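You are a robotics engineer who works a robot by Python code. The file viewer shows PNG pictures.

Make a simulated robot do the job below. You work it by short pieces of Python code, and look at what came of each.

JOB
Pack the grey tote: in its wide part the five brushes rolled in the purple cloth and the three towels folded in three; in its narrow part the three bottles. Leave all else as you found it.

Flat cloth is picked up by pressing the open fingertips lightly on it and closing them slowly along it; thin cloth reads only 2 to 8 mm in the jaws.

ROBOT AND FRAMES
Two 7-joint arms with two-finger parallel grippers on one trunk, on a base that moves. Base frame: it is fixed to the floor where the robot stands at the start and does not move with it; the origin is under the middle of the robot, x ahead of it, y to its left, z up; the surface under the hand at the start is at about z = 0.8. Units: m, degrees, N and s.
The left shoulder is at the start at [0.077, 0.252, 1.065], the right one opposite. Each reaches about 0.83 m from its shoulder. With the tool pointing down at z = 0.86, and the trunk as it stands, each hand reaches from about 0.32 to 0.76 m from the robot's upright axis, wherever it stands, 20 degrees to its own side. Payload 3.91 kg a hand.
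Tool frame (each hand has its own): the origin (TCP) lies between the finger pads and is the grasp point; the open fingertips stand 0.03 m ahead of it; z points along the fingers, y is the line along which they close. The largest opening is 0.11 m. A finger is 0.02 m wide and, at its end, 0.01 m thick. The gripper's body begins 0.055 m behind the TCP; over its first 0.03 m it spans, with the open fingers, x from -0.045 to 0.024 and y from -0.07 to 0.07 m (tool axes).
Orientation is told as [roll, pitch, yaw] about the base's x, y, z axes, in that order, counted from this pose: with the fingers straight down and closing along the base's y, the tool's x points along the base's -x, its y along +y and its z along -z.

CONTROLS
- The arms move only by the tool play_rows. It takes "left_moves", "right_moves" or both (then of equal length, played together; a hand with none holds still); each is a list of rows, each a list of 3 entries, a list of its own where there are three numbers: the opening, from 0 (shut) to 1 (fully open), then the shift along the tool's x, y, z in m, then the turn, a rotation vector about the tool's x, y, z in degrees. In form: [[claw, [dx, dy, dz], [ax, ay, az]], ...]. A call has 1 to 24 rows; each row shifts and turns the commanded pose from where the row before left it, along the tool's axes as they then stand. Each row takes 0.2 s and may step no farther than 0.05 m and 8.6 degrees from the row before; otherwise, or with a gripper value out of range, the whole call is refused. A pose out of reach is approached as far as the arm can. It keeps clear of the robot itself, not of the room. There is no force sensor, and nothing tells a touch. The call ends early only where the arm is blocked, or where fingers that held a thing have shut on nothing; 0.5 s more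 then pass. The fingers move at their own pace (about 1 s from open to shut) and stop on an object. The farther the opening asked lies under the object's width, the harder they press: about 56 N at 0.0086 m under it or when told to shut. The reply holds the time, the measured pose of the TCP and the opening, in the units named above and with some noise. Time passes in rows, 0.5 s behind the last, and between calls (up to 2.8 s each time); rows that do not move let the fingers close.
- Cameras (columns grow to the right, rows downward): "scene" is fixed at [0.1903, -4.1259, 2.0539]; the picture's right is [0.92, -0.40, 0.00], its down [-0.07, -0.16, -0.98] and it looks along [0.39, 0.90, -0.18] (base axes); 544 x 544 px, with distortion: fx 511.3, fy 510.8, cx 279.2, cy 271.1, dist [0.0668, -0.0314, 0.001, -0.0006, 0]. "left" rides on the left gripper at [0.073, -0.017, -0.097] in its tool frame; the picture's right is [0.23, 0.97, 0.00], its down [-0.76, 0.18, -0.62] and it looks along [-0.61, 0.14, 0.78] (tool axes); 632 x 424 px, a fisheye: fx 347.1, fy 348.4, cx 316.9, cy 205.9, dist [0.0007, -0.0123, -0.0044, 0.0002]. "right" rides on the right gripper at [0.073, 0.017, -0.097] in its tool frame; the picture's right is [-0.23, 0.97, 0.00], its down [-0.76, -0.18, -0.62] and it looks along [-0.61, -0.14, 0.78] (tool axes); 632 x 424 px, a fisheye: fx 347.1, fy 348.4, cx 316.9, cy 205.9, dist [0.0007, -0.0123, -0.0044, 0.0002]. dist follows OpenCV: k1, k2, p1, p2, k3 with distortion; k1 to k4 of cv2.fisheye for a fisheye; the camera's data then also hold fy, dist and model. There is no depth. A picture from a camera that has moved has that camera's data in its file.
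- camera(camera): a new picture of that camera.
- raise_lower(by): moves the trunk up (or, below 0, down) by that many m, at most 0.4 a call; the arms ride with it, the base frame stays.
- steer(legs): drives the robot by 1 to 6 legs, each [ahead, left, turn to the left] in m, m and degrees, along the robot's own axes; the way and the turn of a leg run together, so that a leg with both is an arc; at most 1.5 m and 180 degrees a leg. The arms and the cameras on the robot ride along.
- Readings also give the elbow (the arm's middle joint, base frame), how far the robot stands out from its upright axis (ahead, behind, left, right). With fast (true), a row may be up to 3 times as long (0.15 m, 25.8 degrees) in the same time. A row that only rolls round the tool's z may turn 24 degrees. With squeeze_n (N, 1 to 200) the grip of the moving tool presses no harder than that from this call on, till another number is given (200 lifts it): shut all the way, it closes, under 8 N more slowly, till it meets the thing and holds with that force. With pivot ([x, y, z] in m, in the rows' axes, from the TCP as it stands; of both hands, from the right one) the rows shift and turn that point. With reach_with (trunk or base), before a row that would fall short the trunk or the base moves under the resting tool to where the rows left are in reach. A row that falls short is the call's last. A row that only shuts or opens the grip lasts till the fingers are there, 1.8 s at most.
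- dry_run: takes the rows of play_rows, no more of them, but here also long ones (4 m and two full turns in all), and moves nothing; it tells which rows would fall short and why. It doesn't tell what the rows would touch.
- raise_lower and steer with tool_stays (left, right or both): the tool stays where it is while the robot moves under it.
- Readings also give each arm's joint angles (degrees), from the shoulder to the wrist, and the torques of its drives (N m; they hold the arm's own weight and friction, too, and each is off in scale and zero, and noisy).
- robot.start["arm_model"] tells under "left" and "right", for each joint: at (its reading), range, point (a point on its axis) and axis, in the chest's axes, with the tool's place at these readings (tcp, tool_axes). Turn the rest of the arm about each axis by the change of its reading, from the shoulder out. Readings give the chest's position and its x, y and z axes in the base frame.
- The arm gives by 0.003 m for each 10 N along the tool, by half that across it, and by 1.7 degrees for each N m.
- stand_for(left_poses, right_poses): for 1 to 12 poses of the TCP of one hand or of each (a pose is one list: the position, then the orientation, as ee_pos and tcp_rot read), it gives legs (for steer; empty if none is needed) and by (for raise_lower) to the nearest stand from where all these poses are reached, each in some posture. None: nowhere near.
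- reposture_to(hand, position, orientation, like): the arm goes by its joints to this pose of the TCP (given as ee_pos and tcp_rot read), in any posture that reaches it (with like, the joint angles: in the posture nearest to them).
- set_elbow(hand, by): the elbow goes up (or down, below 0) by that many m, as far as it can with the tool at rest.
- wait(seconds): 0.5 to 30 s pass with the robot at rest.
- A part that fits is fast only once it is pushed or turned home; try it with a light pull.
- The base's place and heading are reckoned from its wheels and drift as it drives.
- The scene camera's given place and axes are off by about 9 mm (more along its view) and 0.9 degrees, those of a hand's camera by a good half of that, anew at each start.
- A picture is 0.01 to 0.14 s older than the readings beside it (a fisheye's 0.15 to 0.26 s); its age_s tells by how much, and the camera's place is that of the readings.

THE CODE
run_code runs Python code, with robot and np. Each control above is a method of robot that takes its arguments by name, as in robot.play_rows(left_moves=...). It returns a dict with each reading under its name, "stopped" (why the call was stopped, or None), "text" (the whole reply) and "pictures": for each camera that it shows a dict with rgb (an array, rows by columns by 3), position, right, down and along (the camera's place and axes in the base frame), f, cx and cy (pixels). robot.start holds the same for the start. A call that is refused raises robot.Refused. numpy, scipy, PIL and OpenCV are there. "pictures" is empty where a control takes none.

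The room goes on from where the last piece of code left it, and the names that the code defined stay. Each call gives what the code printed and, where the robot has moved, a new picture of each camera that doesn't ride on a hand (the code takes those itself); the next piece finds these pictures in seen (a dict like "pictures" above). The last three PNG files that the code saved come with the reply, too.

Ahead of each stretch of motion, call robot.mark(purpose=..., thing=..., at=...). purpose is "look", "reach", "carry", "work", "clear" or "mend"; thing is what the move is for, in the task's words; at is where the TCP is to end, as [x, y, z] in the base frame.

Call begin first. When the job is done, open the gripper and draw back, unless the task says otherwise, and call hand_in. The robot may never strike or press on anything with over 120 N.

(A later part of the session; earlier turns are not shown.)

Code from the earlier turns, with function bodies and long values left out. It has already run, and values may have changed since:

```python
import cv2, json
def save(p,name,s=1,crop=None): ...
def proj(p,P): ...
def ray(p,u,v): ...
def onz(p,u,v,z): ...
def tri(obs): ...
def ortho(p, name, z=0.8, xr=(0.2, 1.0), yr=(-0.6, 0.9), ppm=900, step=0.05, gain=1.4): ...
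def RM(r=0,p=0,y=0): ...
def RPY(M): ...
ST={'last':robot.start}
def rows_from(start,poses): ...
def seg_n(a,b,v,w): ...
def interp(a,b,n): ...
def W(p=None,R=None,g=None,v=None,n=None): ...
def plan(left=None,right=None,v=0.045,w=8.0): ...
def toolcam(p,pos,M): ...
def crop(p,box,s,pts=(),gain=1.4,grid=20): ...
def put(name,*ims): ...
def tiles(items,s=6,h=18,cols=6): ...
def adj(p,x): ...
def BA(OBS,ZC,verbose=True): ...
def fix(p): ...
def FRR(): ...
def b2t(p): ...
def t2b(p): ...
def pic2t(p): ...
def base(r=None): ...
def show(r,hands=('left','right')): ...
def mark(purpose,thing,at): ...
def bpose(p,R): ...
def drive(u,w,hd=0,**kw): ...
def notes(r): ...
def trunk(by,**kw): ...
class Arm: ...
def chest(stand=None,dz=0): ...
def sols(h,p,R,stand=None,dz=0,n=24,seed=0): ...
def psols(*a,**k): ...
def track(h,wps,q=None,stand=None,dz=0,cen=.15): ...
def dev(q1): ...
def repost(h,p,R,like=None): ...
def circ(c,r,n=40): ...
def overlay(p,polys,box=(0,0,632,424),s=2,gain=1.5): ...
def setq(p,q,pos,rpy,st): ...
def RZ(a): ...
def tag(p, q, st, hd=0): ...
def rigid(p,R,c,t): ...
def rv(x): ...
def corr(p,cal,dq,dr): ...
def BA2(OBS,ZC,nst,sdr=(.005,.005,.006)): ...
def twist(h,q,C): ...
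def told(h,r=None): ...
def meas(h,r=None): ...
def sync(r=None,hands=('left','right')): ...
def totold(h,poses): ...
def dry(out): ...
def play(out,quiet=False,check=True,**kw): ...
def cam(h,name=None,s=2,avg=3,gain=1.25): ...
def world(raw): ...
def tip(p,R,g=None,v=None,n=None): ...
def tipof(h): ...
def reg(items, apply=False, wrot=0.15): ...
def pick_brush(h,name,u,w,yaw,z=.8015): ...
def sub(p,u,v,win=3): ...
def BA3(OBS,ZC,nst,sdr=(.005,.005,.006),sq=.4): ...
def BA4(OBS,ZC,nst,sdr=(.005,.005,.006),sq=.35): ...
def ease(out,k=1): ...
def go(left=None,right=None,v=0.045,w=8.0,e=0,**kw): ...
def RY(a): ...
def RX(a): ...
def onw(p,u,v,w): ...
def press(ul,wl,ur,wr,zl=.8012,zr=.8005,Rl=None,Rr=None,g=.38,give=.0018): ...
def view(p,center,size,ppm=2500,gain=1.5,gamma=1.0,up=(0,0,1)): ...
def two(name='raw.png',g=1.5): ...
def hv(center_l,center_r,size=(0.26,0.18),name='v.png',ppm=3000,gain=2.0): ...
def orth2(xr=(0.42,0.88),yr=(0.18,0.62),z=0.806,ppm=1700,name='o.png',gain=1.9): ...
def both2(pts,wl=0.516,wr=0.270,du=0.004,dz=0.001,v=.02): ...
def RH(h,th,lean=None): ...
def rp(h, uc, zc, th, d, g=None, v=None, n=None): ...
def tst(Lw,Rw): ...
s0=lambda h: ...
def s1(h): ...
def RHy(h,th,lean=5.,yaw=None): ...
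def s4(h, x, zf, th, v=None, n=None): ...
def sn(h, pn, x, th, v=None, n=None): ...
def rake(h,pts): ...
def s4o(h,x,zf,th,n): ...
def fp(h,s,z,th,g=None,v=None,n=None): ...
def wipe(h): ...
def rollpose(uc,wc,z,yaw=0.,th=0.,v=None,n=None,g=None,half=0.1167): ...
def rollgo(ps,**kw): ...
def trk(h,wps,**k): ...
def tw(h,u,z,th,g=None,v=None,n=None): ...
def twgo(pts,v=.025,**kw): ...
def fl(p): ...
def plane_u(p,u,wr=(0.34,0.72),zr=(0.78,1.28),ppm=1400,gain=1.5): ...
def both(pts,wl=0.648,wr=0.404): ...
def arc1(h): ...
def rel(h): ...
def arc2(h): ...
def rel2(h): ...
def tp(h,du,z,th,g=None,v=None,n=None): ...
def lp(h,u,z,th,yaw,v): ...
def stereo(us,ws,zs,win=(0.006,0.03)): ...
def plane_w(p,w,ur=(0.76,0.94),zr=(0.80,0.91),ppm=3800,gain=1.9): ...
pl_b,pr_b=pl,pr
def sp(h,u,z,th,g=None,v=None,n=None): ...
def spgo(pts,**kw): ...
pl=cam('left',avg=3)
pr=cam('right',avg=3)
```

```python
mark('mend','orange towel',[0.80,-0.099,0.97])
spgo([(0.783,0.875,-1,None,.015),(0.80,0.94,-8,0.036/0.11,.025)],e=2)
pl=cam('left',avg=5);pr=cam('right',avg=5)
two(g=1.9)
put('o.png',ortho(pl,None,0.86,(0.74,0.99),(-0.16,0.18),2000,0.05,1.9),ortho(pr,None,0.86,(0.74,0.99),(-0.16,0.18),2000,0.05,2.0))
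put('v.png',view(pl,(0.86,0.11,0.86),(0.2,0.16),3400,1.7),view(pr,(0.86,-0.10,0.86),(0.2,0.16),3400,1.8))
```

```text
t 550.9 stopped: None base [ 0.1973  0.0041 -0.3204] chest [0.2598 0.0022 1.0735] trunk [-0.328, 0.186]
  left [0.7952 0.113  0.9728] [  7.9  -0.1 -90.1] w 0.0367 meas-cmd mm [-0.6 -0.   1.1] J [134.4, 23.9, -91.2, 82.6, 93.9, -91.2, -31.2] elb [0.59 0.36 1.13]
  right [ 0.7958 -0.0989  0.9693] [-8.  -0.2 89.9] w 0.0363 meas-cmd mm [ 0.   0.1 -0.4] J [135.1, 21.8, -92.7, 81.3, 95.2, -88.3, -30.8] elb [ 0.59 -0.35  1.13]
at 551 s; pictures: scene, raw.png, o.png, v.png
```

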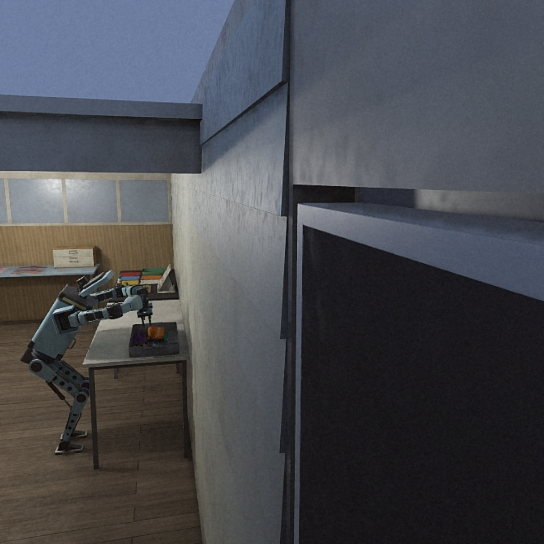

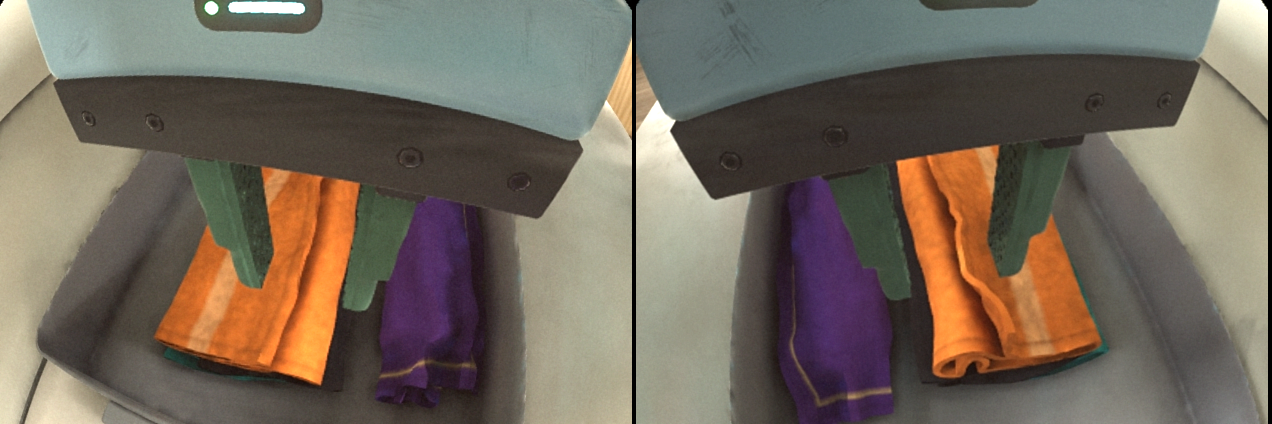

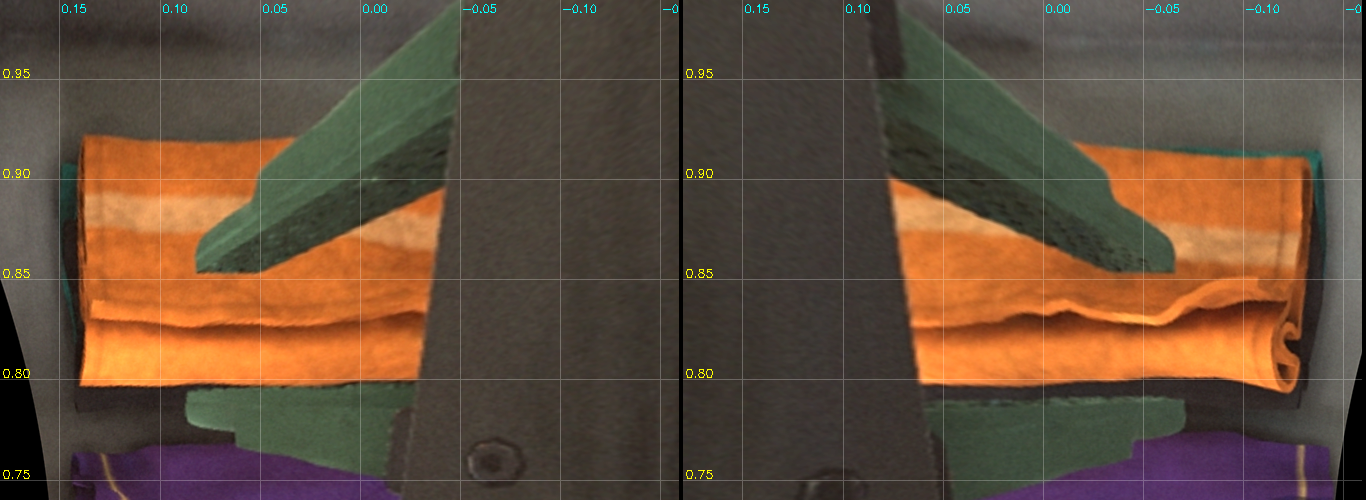

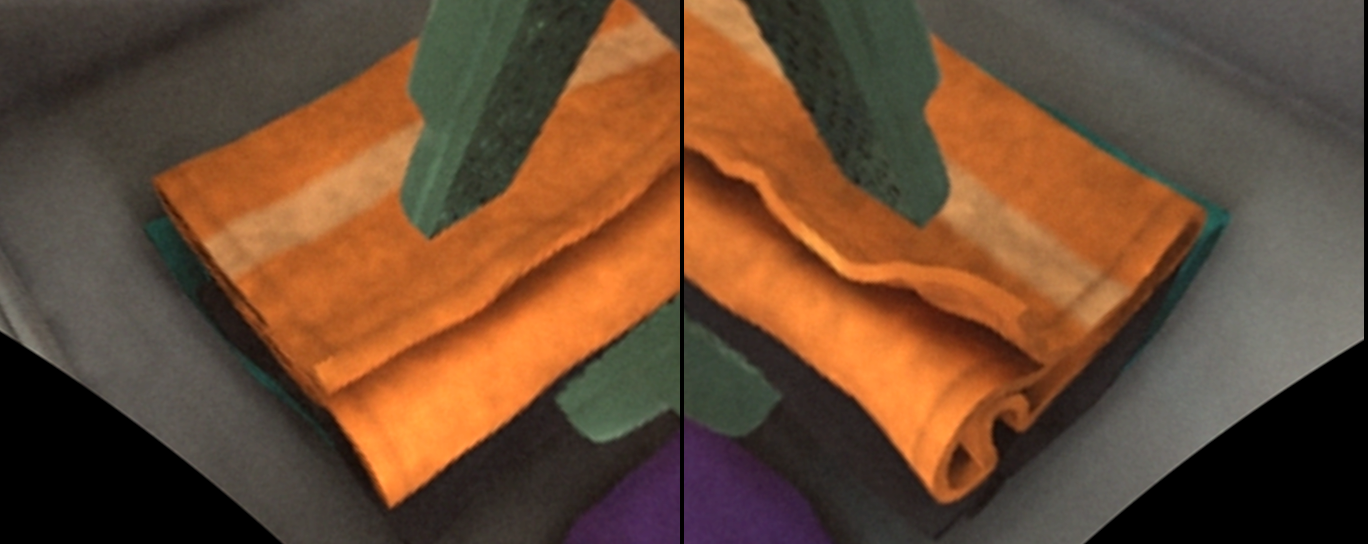

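```python
WS={'left':0.119,'right':-0.106}
def P(pts):
    f=lambda h:[sp(h,p[0],p[1],p[2],*(p[3:])) for p in pts]
    return dict(left=f('left'),right=f('right'))
for end in [(1.035,0.925,-45),(1.045,0.925,-50),(1.055,0.92,-55),(1.03,0.91,-45)]:
    b=P([(0.84,0.865,0),(0.86,0.915,-10),(0.92,0.95,-25),(0.99,0.94,-40),end])
    print(end);dry(plan(**b))
trk('left',b['left']);
print(ST['last']['text'][-900:])
```

```text
(1.035, 0.925, -45)
DRY 10 rows: every row is in reach
(1.045, 0.925, -50)
DRY 10 rows: every row is in reach
(1.055, 0.92, -55)
DRY 10 rows: every row is in reach
(1.03, 0.91, -45)
DRY 10 rows: every row is in reach
   [0.84 0.12 0.9 ] [  0.   0. -90.] min margin 24 err 0.000 [126.  16. -92.  62.  93. -91. -44.] [0.6  0.32 1.08]
   [0.85 0.12 0.95] [ 10.   0. -90.] min margin 25 err 0.000 [129.  19. -90.  68.  88. -89. -41.] [0.6  0.33 1.1 ]
   [0.91 0.12 0.98] [ 25.   0. -90.] min margin 30 err 0.000 [130.  18. -87.  65.  76. -81. -42.] [0.6  0.32 1.11]
   [0.97 0.12 0.96] [ 40.   0. -90.] min margin 38 err 0.000 [125.  15. -86.  58.  61. -67. -42.] [0.61 0.31 1.08]
   [1.01 0.12 0.93] [ 45.  -0. -90.] min margin 33 err 0.000 [121.  10. -85.  46.  55. -58. -45.] [0.61 0.28 1.06]
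0.8045, -0.028, 0.9734]
left_tcp_rot: [7.7, 0.0, -100.4]
left_width: 0.0367
left_joint angles: [134.4, 23.9, -91.2, 82.6, 93.9, -91.2, -31.2]
left_joint torques: [19.98, 1.76, 7.25, -1.24, 0.07, 0.05, -0.01]
left_elbow: [0.645, 0.252, 1.1291]
right_ee_pos: [0.7698, -0.2313, 0.9717]
right_tcp_rot: [-8.2, -1.6, 79.8]
right_width: 0.0363
right_joint angles: [135.1, 21.8, -92.7, 81.3, 95.2, -88.3, -30.8]
right_joint torques: [20.63, -0.11, 8.55, -1.75, -0.04, 0.01, -0.02]
right_elbow: [0.5188, -0.4442, 1.133]
left joints allow a turn about the tool's z of: [140.0, -200.0]
right joints allow a turn about the tool's z of: [200.0, -140.0]
trunk travel left (down, up): [-0.328, 0.186]
robot x, y, heading: [0.1977, -0.0289, -10.6]
stands out: [0.64, 0.31, 0.42, 0.42]
chest position: [0.2588, -0.0419, 1.0735]
chest axes: [[0.832, -0.1537, -0.5331], [0.1817, 0.9834, 0.0], [0.5242, -0.0969, 0.8461]]
at 551 s; pictures: scene
```

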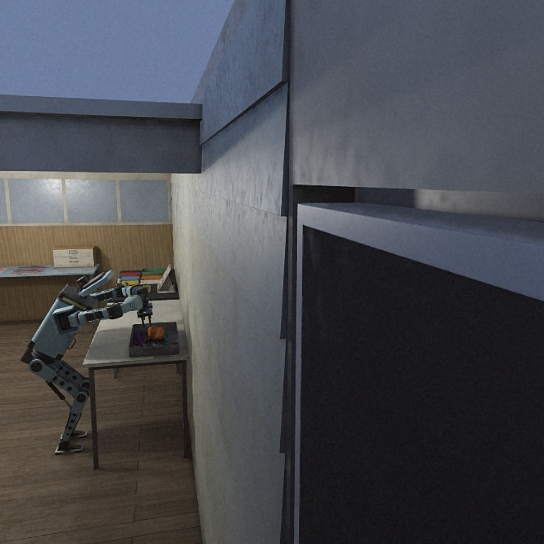

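```python
pl_c,pr_c=pl,pr
g34=0.034/0.11
mark('mend','orange towel',[0.843,-0.106,0.895])
go(left=[sp('left',0.834,0.897,2,g34,.02)],right=[sp('right',0.843,0.912,0,g34,.02)],e=2)
pl=cam('left',avg=5);pr=cam('right',avg=5)
put('c.png',crop(pl_c,(290,20,400,110),6,gain=1.7,grid=10),crop(pl,(230,30,400,170),4,gain=1.7,grid=10))
put('d.png',crop(pr_c,(230,30,350,150),5,gain=1.9,grid=10),crop(pr,(250,40,420,200),4,gain=1.9,grid=10))
put('o.png',ortho(pl_b,None,0.80,(0.95,1.2),(-0.1,0.35),1500,0.05,1.3),ortho(pr_b,None,0.88,(0.95,1.2),(-0.25,0.2),1500,0.05,1.3))
```

```text
t 552.2 stopped: None base [ 0.1973  0.0041 -0.3204] chest [0.2591 0.0022 1.0755] trunk [-0.328, 0.186]
  left [0.8345 0.1194 0.9292] [ -2.   -0.1 -90.2] w 0.0337 meas-cmd mm [-0.5  0.4  0.2] J [128.8, 16.0, -92.3, 60.9, 97.4, -94.2, -44.9] elb [0.6  0.32 1.1 ]
  right [ 0.842  -0.1057  0.9416] [-0.1 -0.  90. ] w 0.0333 meas-cmd mm [-1.   0.3 -0.4] J [131.0, 13.2, -94.2, 58.0, 99.2, -91.5, -45.6] elb [ 0.6  -0.3   1.11]
at 552 s; pictures: scene, c.png, d.png, o.png
```

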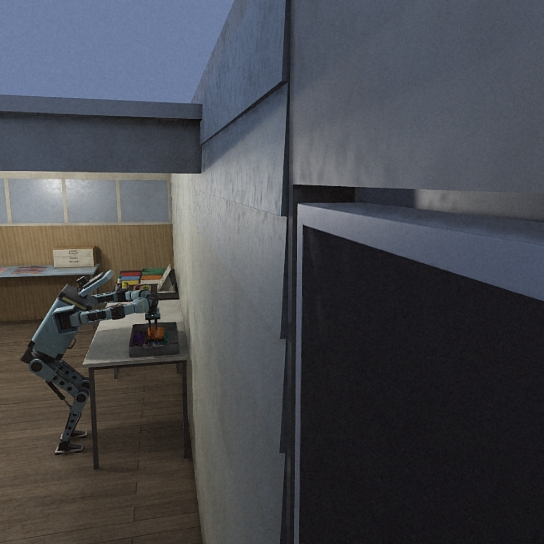

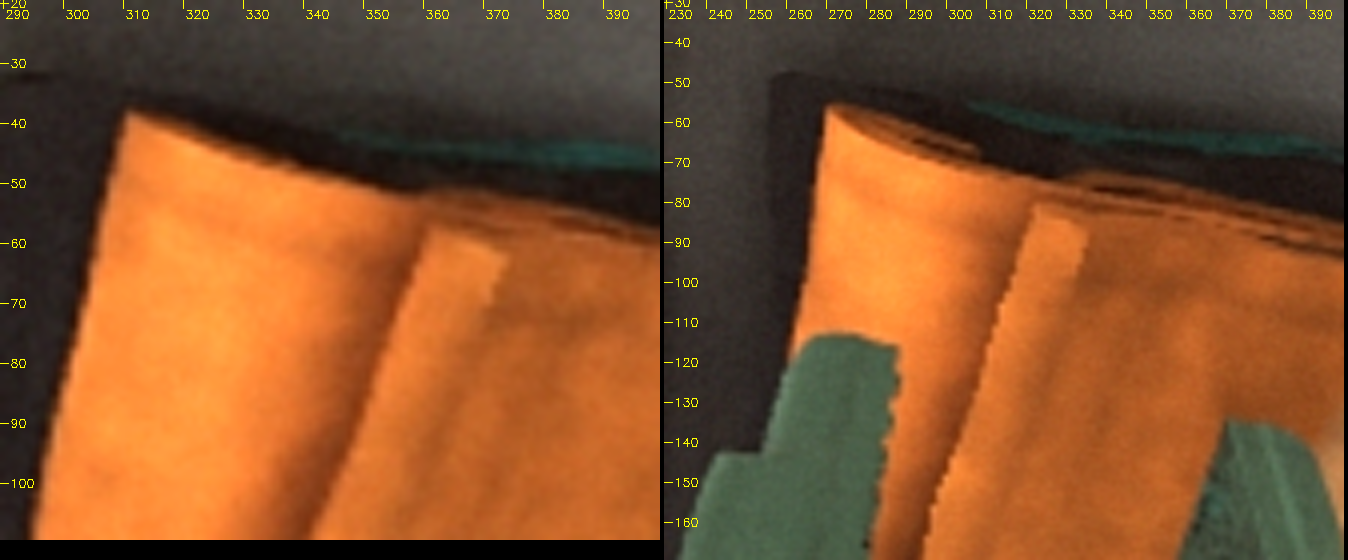

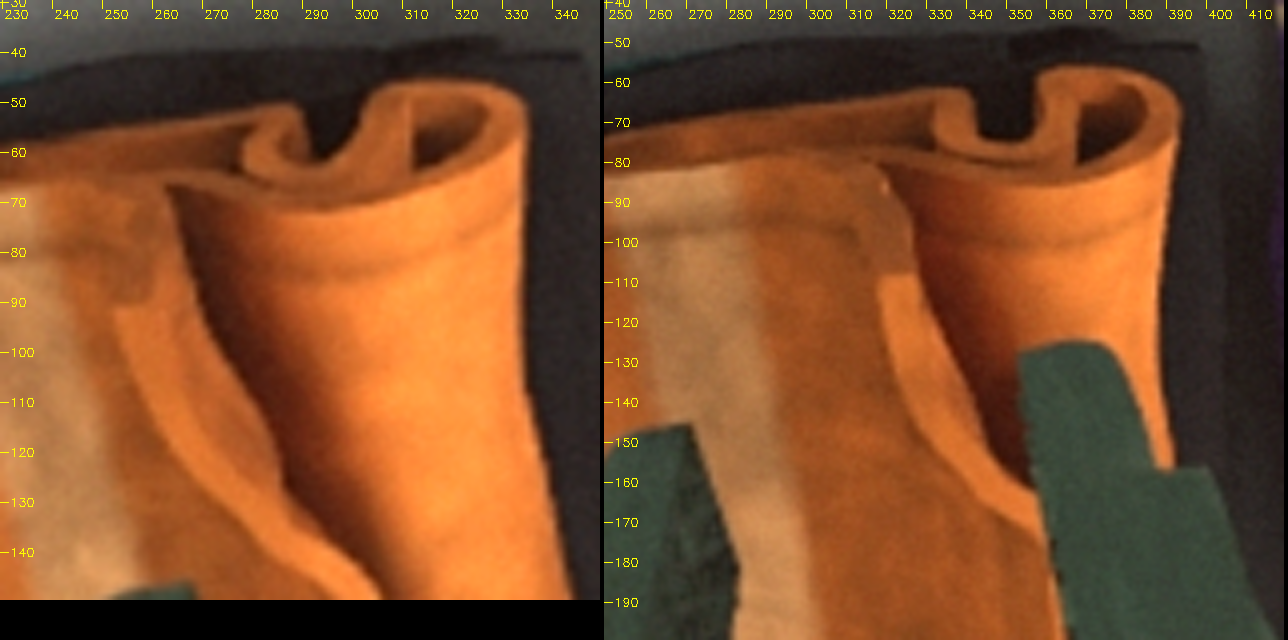

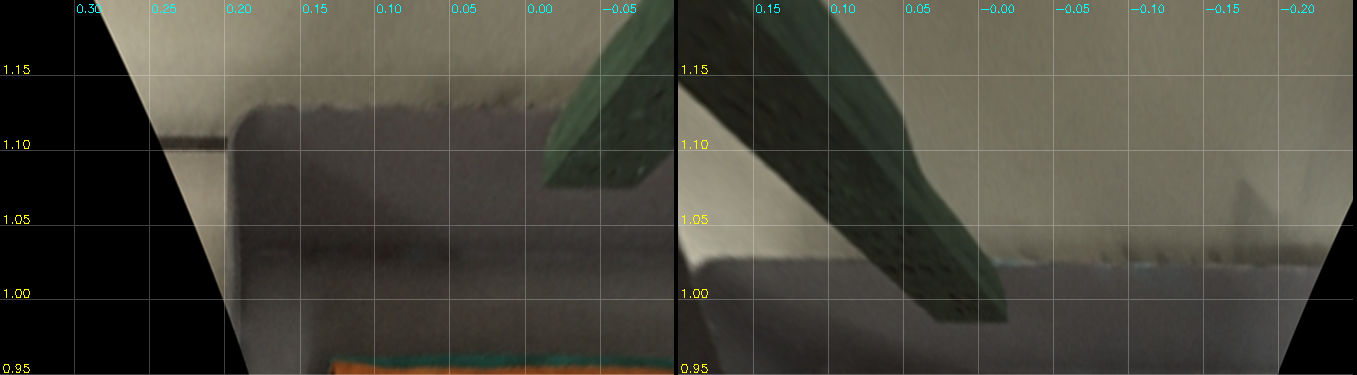

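```python
for nm,a,b in [('L hem corner top',(373,62),(335,87)),('L hem corner low',(361,57),(322,80)),('L tip',(310.5,38),(270,56))]:
    print(nm,tri([(pl_c,*a),(pl,*b)]))
for nm,a,b in [('R hem corner',(252.5,91),(318,109)),('R flap base',(262.5,66.5),(315,79)),('R stripe end',(238,66),(283,80.5)),('R inner foot',(288,51),(340,62)),('R inner tip',(311,49),(366,61)),('R arch top',(292,72),(357,86))]:
    print(nm,tri([(pr_c,*a),(pr,*b)]))
put('o.png',plane_w(pl,0.139,ur=(0.77,0.96)),plane_w(pr,-0.125,ur=(0.77,0.96)))
two(g=1.9)
```

```text
L hem corner top (array([0.8329, 0.1376, 0.8771]), [array([-0. , -0.4]), array([0. , 0.5])])
L hem corner low (array([0.8267, 0.1378, 0.872 ]), [array([-0. , -0.5]), array([0. , 0.6])])
L tip (array([0.7982, 0.1386, 0.8511]), [array([ 0. , -0.2]), array([-0. ,  0.3])])
R hem corner (array([ 0.8383, -0.1171,  0.8905]), [array([ 0. , -0.2]), array([-0.1,  0.3])])
R flap base (array([ 0.8382, -0.1232,  0.8632]), [array([ 0. , -0.5]), array([-0. ,  0.5])])
R stripe end (array([ 0.855 , -0.1263,  0.8605]), [array([-0. ,  0.4]), array([-0. , -0.5])])
R inner foot (array([ 0.8234, -0.1265,  0.8509]), [array([-0. , -0.2]), array([-0. ,  0.2])])
R inner tip (array([ 0.809 , -0.1242,  0.85  ]), [array([-0. ,  0.2]), array([-0. , -0.3])])
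R arch top (array([ 0.818 , -0.1187,  0.8748]), [array([ 0. , -0.4]), array([-0. ,  0.4])])
at 552 s; pictures: o.png, raw.png
```

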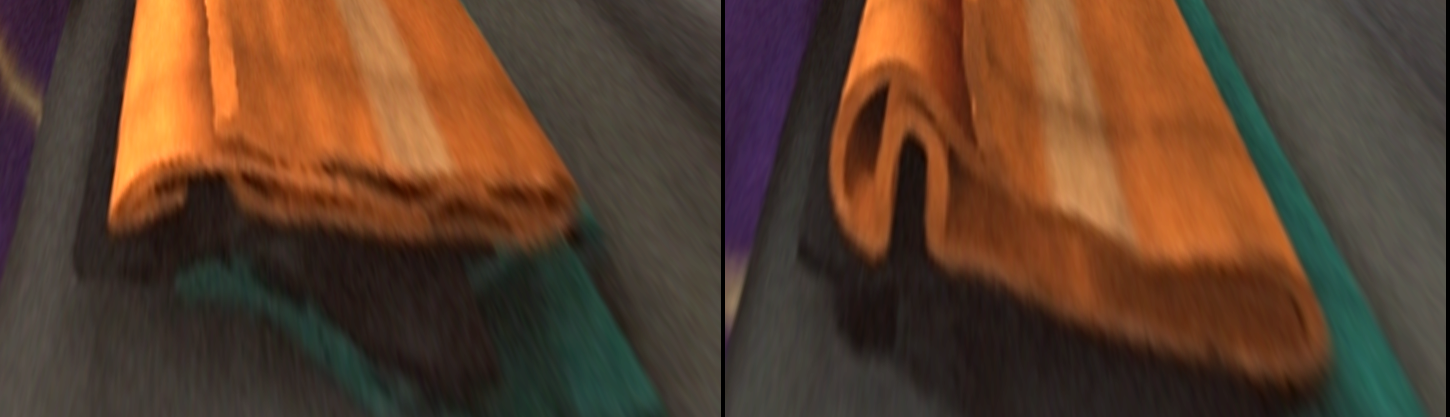

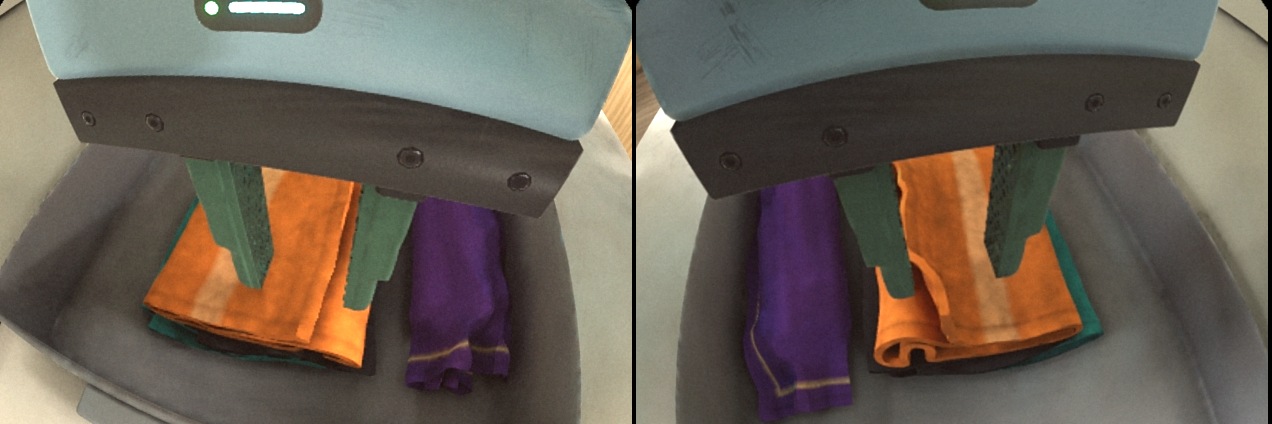

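```python
WS={'left':0.120,'right':-0.104}
go(left=[sp('left',0.836,0.8605,3,g34,.014)],right=[sp('right',0.839,0.871,3,0.03/0.11,.014)])
go(left=[sp('left',0.829,0.8605,3,0,None,7)],right=[sp('right',0.836,0.870,3,0,None,7)],squeeze_n=25)
pl=cam('left',avg=3);pr=cam('right',avg=3)
put('c.png',crop(pl,(240,50,410,190),4,gain=1.7,grid=10),crop(pr,(230,50,400,190),4,gain=1.9,grid=10))
```

```text
t 553.3 stopped: None base [ 0.1974  0.0041 -0.3204] chest [0.2592 0.0022 1.0755] trunk [-0.328, 0.186]
  left [0.837  0.1205 0.8929] [ -3.    0.2 -90.1] w 0.0337 meas-cmd mm [-0.6  0.5  0.4] J [125.3, 15.5, -92.7, 59.6, 95.7, -92.3, -45.9] elb [0.61 0.31 1.08]
  right [ 0.8404 -0.1038  0.9007] [ 2.8  0.3 89.9] w 0.0302 meas-cmd mm [-0.2  0.2 -0.2] J [126.9, 12.1, -94.4, 55.9, 98.3, -90.8, -46.5] elb [ 0.61 -0.29  1.09]
t 555.5 stopped: None base [ 0.1973  0.0041 -0.3204] chest [0.2592 0.0022 1.0755] trunk [-0.328, 0.186]
  left [0.8304 0.1195 0.8933] [ -3.    0.2 -90.1] w 0.0027 meas-cmd mm [-0.2 -0.5  0.8] J [125.3, 16.5, -92.5, 62.3, 95.6, -92.3, -44.2] elb [0.61 0.32 1.08]
  right [ 0.8376 -0.1036  0.8989] [ 2.8  0.3 89.9] w 0.0029 meas-cmd mm [ 0.   0.4 -1. ] J [126.8, 12.5, -94.4, 57.0, 98.1, -90.6, -45.8] elb [ 0.61 -0.29  1.09]
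at 556 s; pictures: scene, c.png
```

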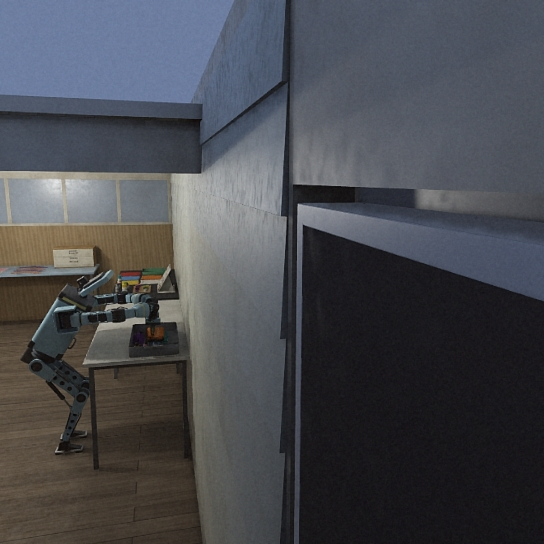

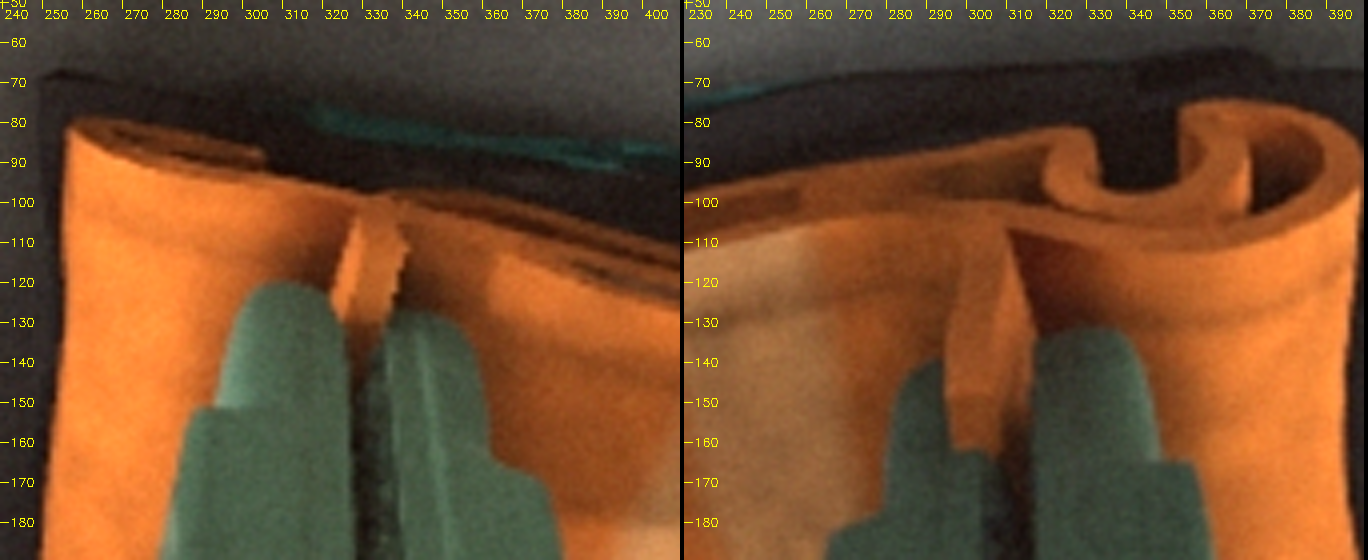

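```python
mark('mend','orange towel',[0.945,-0.104,0.98])
b=P([(0.842,0.895,-2,None,.018),(0.872,0.928,-10,None,.024),(0.92,0.945,-21,None,.026),(0.975,0.938,-33,None,.028),(1.018,0.924,-42,None,.022),(1.044,0.92,-46,None,.012),(1.044,0.92,-46,None,None,1),(1.005,0.934,-36,None,.02),(0.958,0.955,-18,None,.022)])
if dry(plan(**b)):
    go(**b,e=2)
    pl=cam('left',avg=3);pr=cam('right',avg=3);two(g=1.9)
    put('o.png',ortho(pl,None,0.855,(0.74,1.0),(-0.16,0.18),2000,0.05,1.9),ortho(pr,None,0.855,(0.74,1.0),(-0.16,0.18),2000,0.05,2.0))
    put('v.png',plane_w(pl,0.139,ur=(0.77,0.96)),plane_w(pr,-0.125,ur=(0.77,0.96)))
```

```text
DRY 20 rows: every row is in reach
t 560.3 stopped: None base [ 0.1973  0.0041 -0.3204] chest [0.2597 0.0024 1.074 ] trunk [-0.328, 0.186]
  left [0.948  0.1208 0.9861] [ 17.9  -0.1 -90.2] w 0.0027 meas-cmd mm [-0.7  0.8  0.5] J [131.6, 1.8, -88.5, 28.6, 84.9, -83.1, -63.0] elb [0.61 0.23 1.12]
  right [ 0.9487 -0.1033  0.9832] [-18.1   0.1  90. ] w 0.0029 meas-cmd mm [-0.   0.7 -0.4] J [131.5, -2.7, -89.8, 22.7, 86.8, -81.1, -64.5] elb [ 0.6  -0.21  1.12]
at 560 s; pictures: scene, raw.png, o.png, v.png
```

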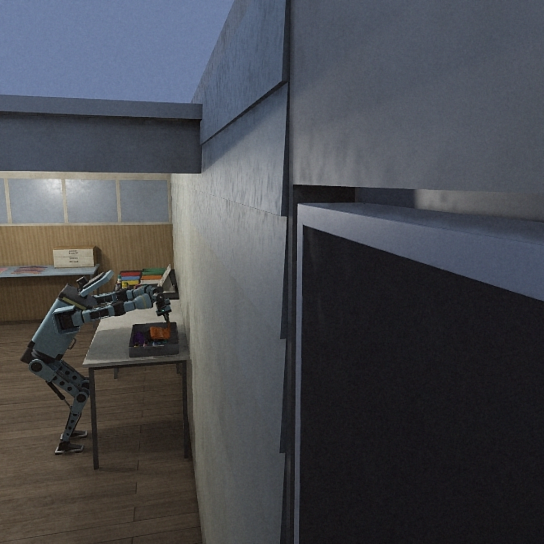

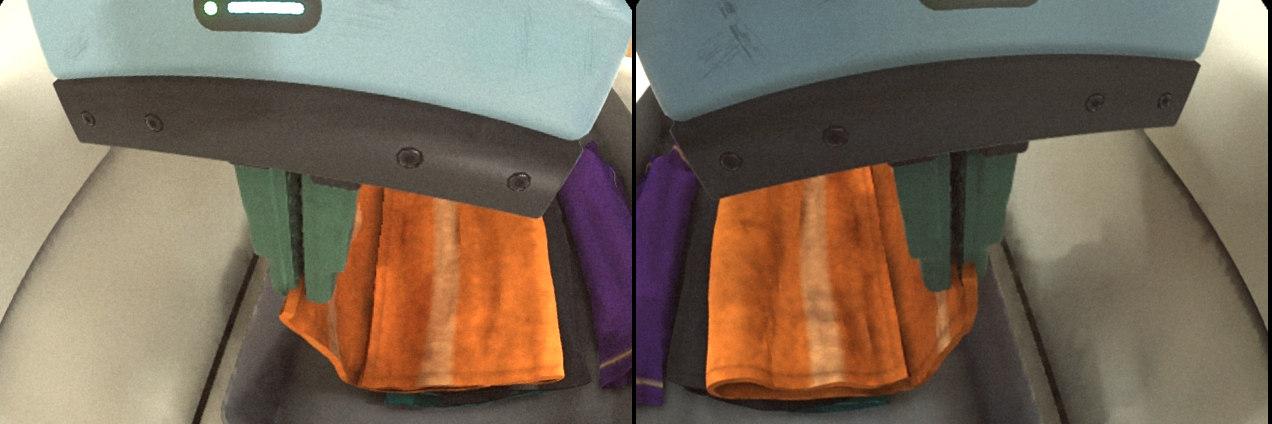

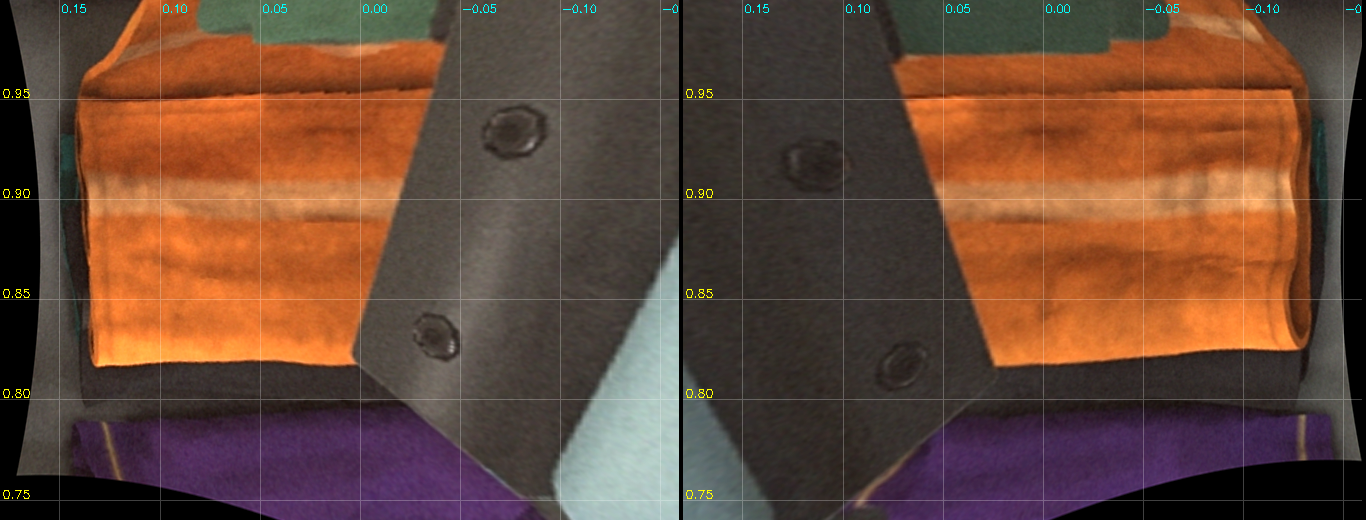

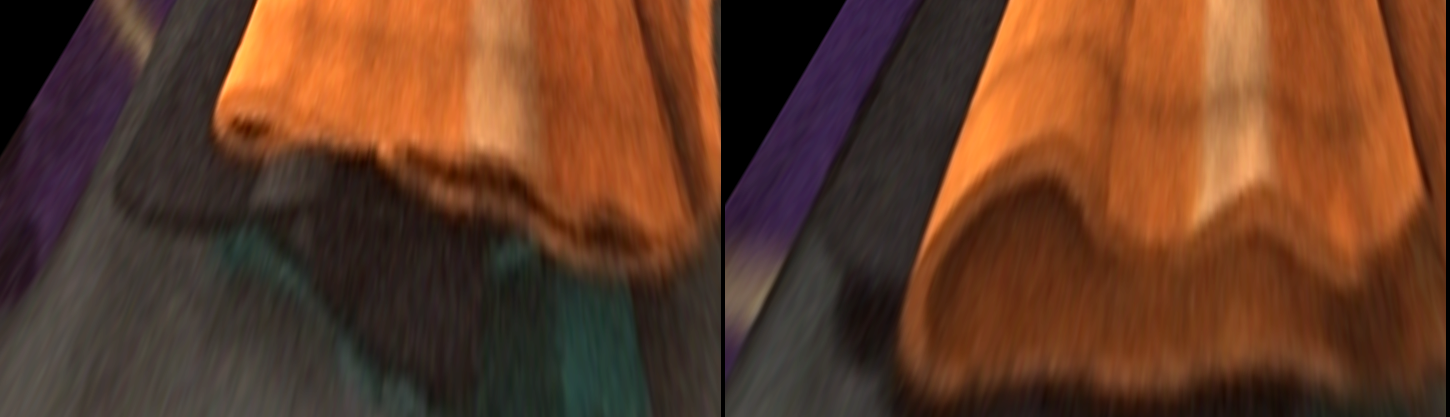

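```python
mark('mend','orange towel',[0.836,-0.104,0.90])
b=P([(0.925,0.953,-19,None,.018),(0.891,0.936,-20,None,.02),(0.864,0.907,-21,None,.02),(0.848,0.875,-22,None,.016)])
go(**b,e=2)
pl=cam('left',avg=3);pr=cam('right',avg=3);two(g=1.9)
put('o.png',ortho(pl,None,0.858,(0.76,1.0),(0.0,0.18),2600,0.05,1.9),ortho(pr,None,0.858,(0.76,1.0),(-0.17,0.01),2600,0.05,2.0))
```

```text
t 563.2 stopped: None base [ 0.1973  0.0041 -0.3204] chest [0.2594 0.0024 1.0766] trunk [-0.328, 0.186]
  left [0.837  0.1206 0.9047] [ 21.9  -0.  -90.3] w 0.0027 meas-cmd mm [ 0.2  0.6 -0.1] J [128.2, 26.1, -96.3, 86.7, 76.5, -76.3, -27.1] elb [0.59 0.37 1.1 ]
  right [ 0.8373 -0.1037  0.9017] [-21.8  -0.   90.2] w 0.0029 meas-cmd mm [ 0.6  0.3 -1.1] J [129.3, 23.2, -98.3, 84.8, 78.1, -73.7, -26.1] elb [ 0.59 -0.35  1.1 ]
at 564 s; pictures: scene, raw.png, o.png
```

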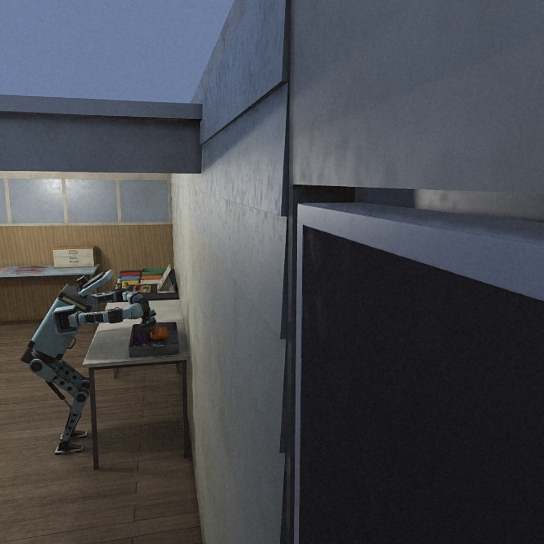

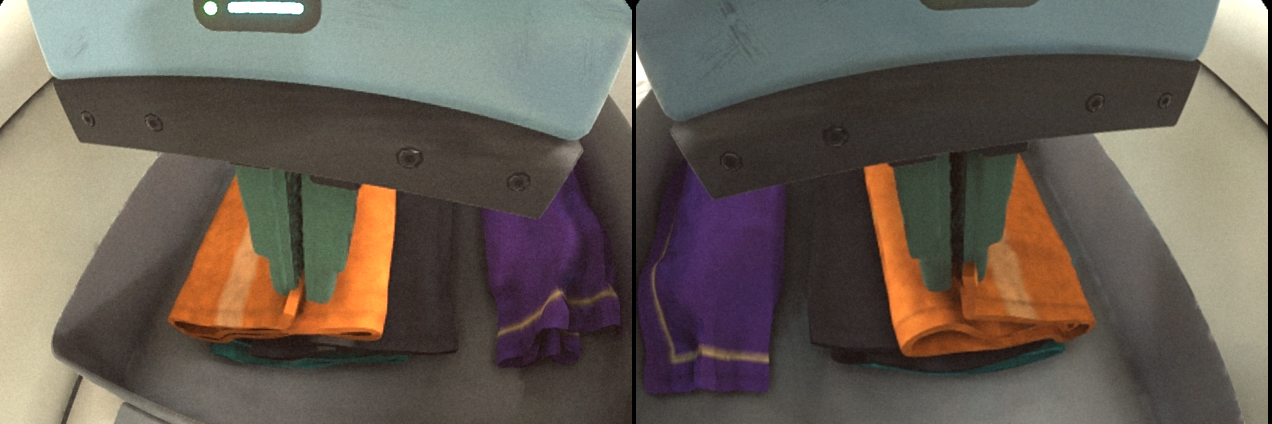

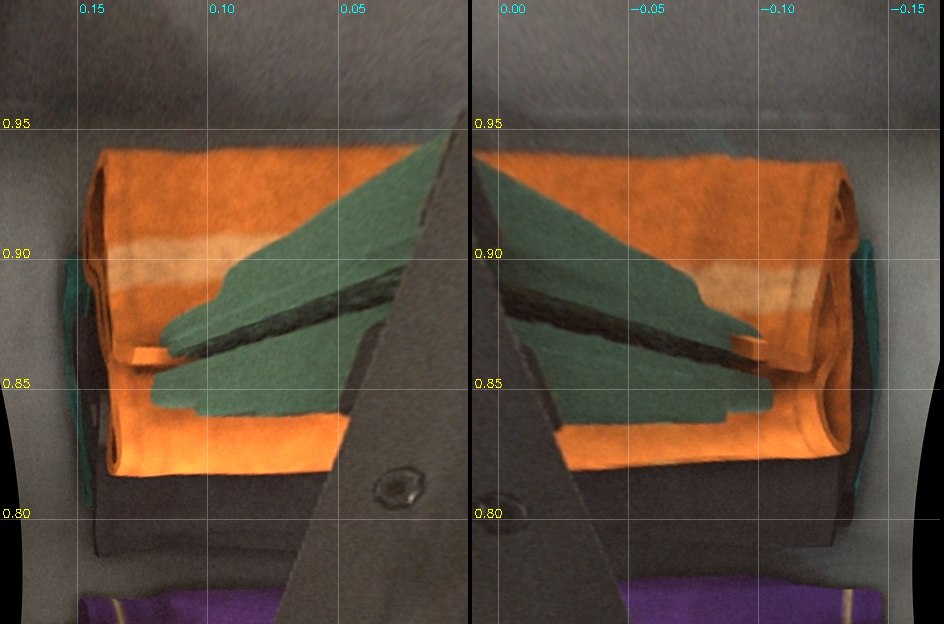

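```python
mark('clear','orange towel',[0.765,-0.104,1.06])
def rel3(h):
    u0={'left':0.844,'right':0.849}[h];z0={'left':0.872,'right':0.875}[h]
    return [sp(h,u0,z0,-20,0,None,1),sp(h,u0-0.014,z0+.001,-8,0.03/0.11,None,3),sp(h,u0-0.034,z0+.003,-4,None,.009),sp(h,u0-0.042,0.902,-5,None,.016),sp(h,0.79,0.96,-12,0.6,.03),sp(h,0.775,1.03,-19,1.0,.035)]
go(left=rel3('left'),right=rel3('right'),e=2,squeeze_n=200)
pl=cam('left',avg=6);pr=cam('right',avg=6);two(g=1.8)
put('o.png',ortho(pl,None,0.855,(0.66,1.06),(-0.20,0.22),1600,0.05,2.1),ortho(pr,None,0.855,(0.66,1.06),(-0.22,0.20),1600,0.05,2.1))
put('v.png',view(pl,(0.87,0.10,0.855),(0.22,0.17),3100,1.6),view(pr,(0.87,-0.09,0.855),(0.22,0.17),3100,1.6))
```

```text
t 567.2 stopped: None base [ 0.1974  0.004  -0.3204] chest [0.2595 0.0024 1.0755] trunk [-0.328, 0.186]
  left [0.7656 0.1203 1.0607] [ 19.    0.1 -90.1] w 0.1074 meas-cmd mm [0.4 0.3 0.3] J [142.9, 28.8, -87.8, 94.3, 91.9, -93.2, -24.4] elb [0.56 0.39 1.17]
  right [ 0.7653 -0.1042  1.058 ] [-18.9  -0.1  90. ] w 0.1099 meas-cmd mm [ 0.  -0.2 -0.3] J [144.2, 26.5, -89.7, 92.9, 93.5, -90.1, -23.8] elb [ 0.56 -0.37  1.18]
at 567 s; pictures: scene, raw.png, o.png, v.png
```

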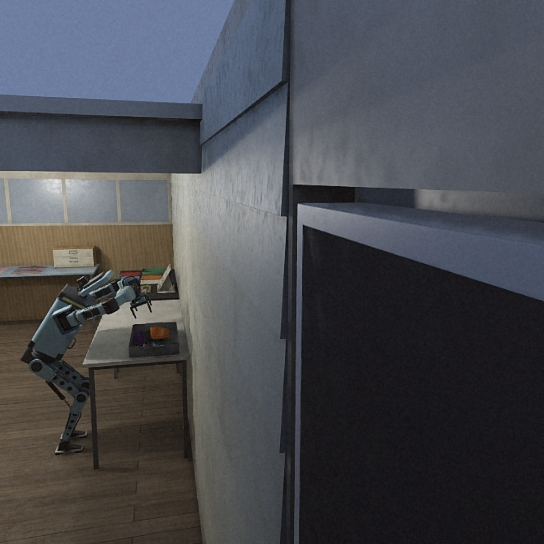

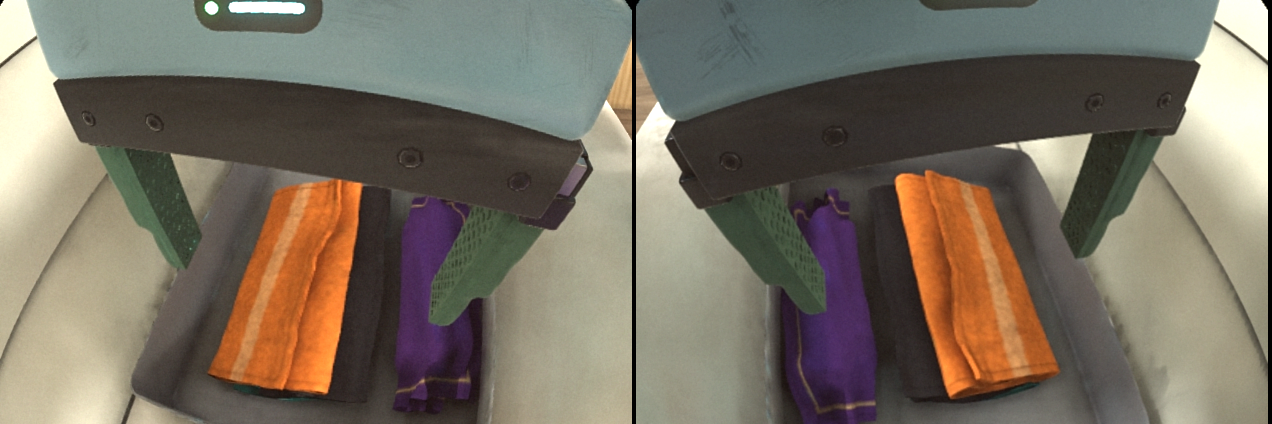

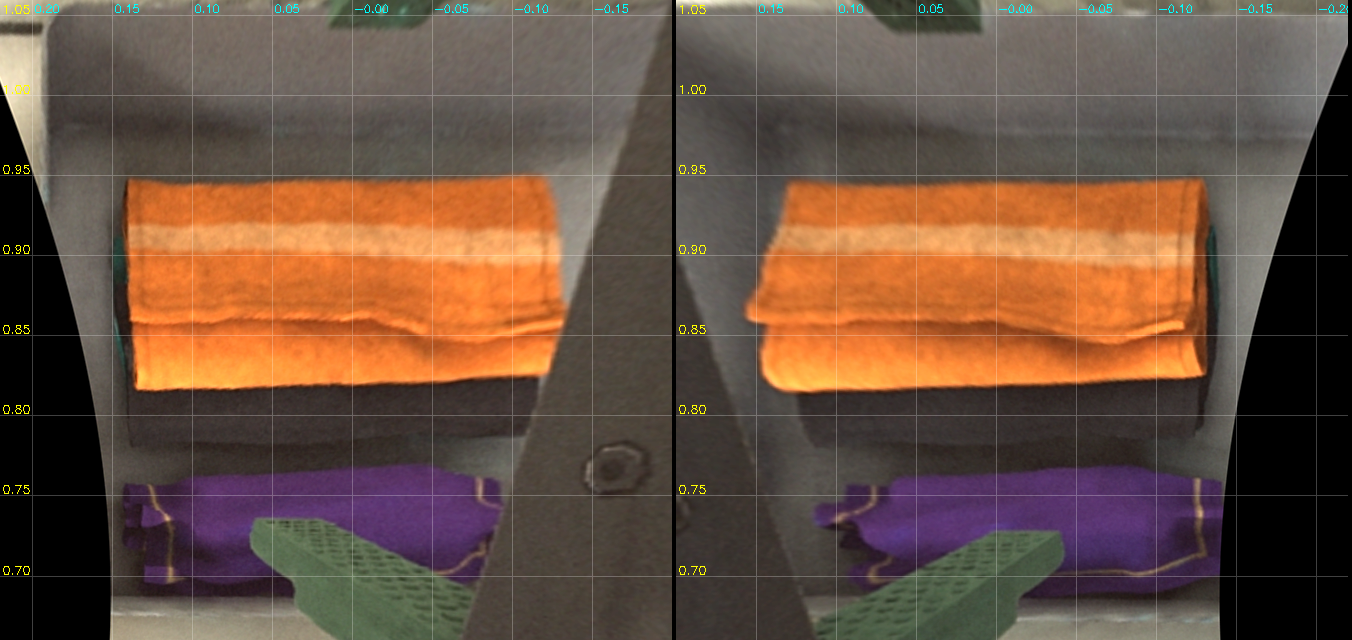

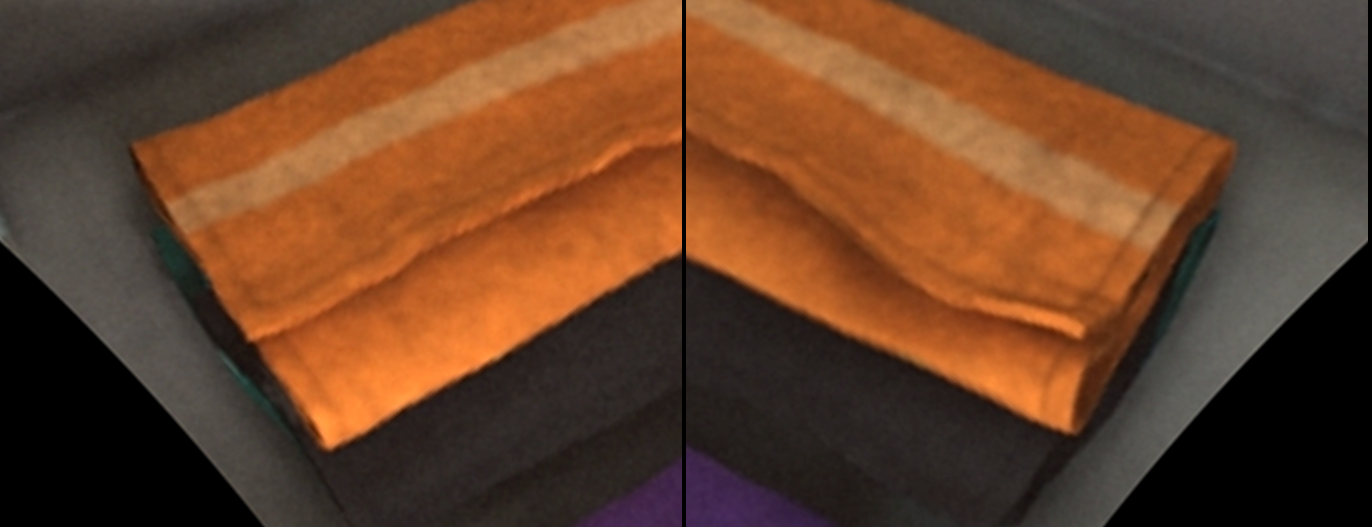

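```python
pl_d,pr_d=pl,pr
r=robot.wait(seconds=4);ST['last']=r
pl=cam('left',avg=6);pr=cam('right',avg=6)
def prof(p,w,z=0.855):
    us=np.arange(0.79,0.98,0.0005);ws=w+np.linspace(-.01,.01,21)
    P_=np.stack(np.broadcast_arrays(us[:,None],ws[None,:],z),-1);uv=proj(p,P_).astype(np.float32)
    im=cv2.remap(np.asarray(p['rgb']).astype(np.float32),uv[...,0],uv[...,1],cv2.INTER_LINEAR).mean(1)
    m=(im[:,0]>0.5*im[:,0].max());b=im[:,2]*m;st=us[b>(np.median(b[m])+b.max())/2]
    return [round(float(x),4) for x in (us[m].min(),st.min(),st.max(),us[m].max())]
for w in(0.11,0.05,0.0):print('L',w,prof(pl_d,w),prof(pl,w))
for w in(0.0,-0.05,-0.10):print('R',w,prof(pr_d,w),prof(pr,w))
us=np.arange(0.82,0.965,0.01)
o=stereo(us,[0.07,0.03,-0.01,-0.05],np.arange(0.82,0.90,0.002),win=(0.004,0.03))
for u,row in zip(us,o):print(round(u,3),row.round(3))
ps=cam('scene');put('s.png',crop(ps,(120,315,190,362),10,gain=2.0))
```

```text
L 0.11 [0.817, 0.8175, 0.918, 0.9435] [0.817, 0.8175, 0.918, 0.944]
L 0.05 [0.8185, 0.82, 0.9195, 0.9455] [0.8185, 0.8195, 0.92, 0.9455]
L 0.0 [0.82, 0.8215, 0.919, 0.9465] [0.82, 0.9025, 0.9195, 0.947]
R 0.0 [0.819, 0.9005, 0.918, 0.9455] [0.8195, 0.901, 0.9185, 0.946]
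R -0.05 [0.8205, 0.896, 0.9155, 0.945] [0.8205, 0.896, 0.9155, 0.945]
R -0.1 [0.8235, 0.8935, 0.913, 0.946] [0.824, 0.8935, 0.9135, 0.946]
0.82 [0.85  0.842 0.842 0.85 ]
0.83 [0.832 0.866 0.864 0.82 ]
0.84 [0.862 0.864 0.862 0.856]
0.85 [0.858 0.86  0.866 0.86 ]
0.86 [0.862 0.84  0.82  0.86 ]
0.87 [0.864 0.864 0.862 0.856]
0.88 [0.862 0.86  0.856 0.854]
0.89 [0.858 0.858 0.856 0.846]
0.9 [0.856 0.856 0.856 0.856]
0.91 [0.854 0.854 0.856 0.856]
0.92 [0.852 0.852 0.854 0.854]
0.93 [0.85  0.848 0.864 0.852]
0.94 [0.844 0.846 0.846 0.848]
0.95 [0.898 0.844 0.844 0.846]
0.96 [0.886 0.84  0.832 0.834]
at 571 s; pictures: scene, s.png
```

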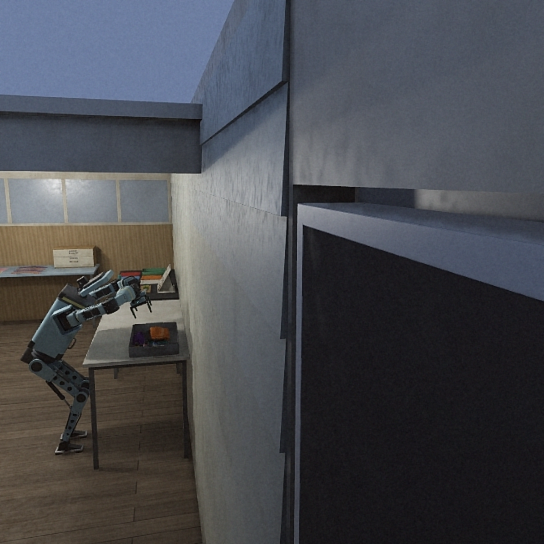

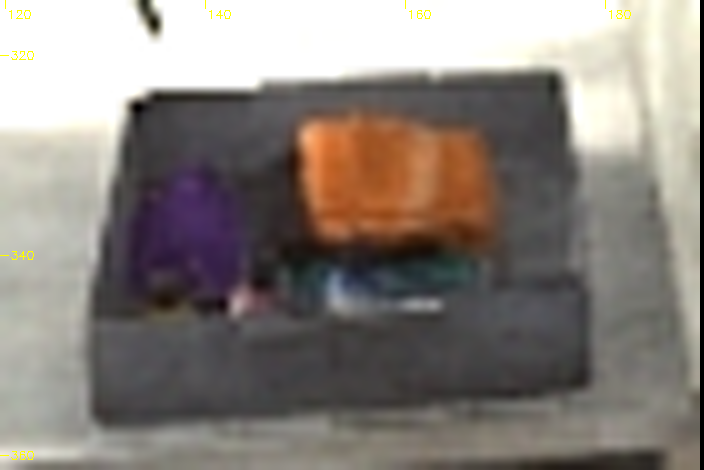

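```python
p0=robot.start['pictures']['scene'];ps=cam('scene',avg=6)
put('s.png',crop(p0,(0,230,200,480),3.4,gain=1.5),crop(ps,(0,230,200,480),3.4,gain=1.5))
put('t.png',crop(p0,(110,290,195,365),8,gain=1.8),crop(ps,(110,290,195,365),8,gain=1.8))
print(ST['last']['left_width'],ST['last']['right_width'],tipof('left'),tipof('right'))
```

```text
0.1074 0.1099 [0.7753 0.1203 1.032 ] [ 0.7748 -0.104   1.0295]
at 571 s; pictures: s.png, t.png
```

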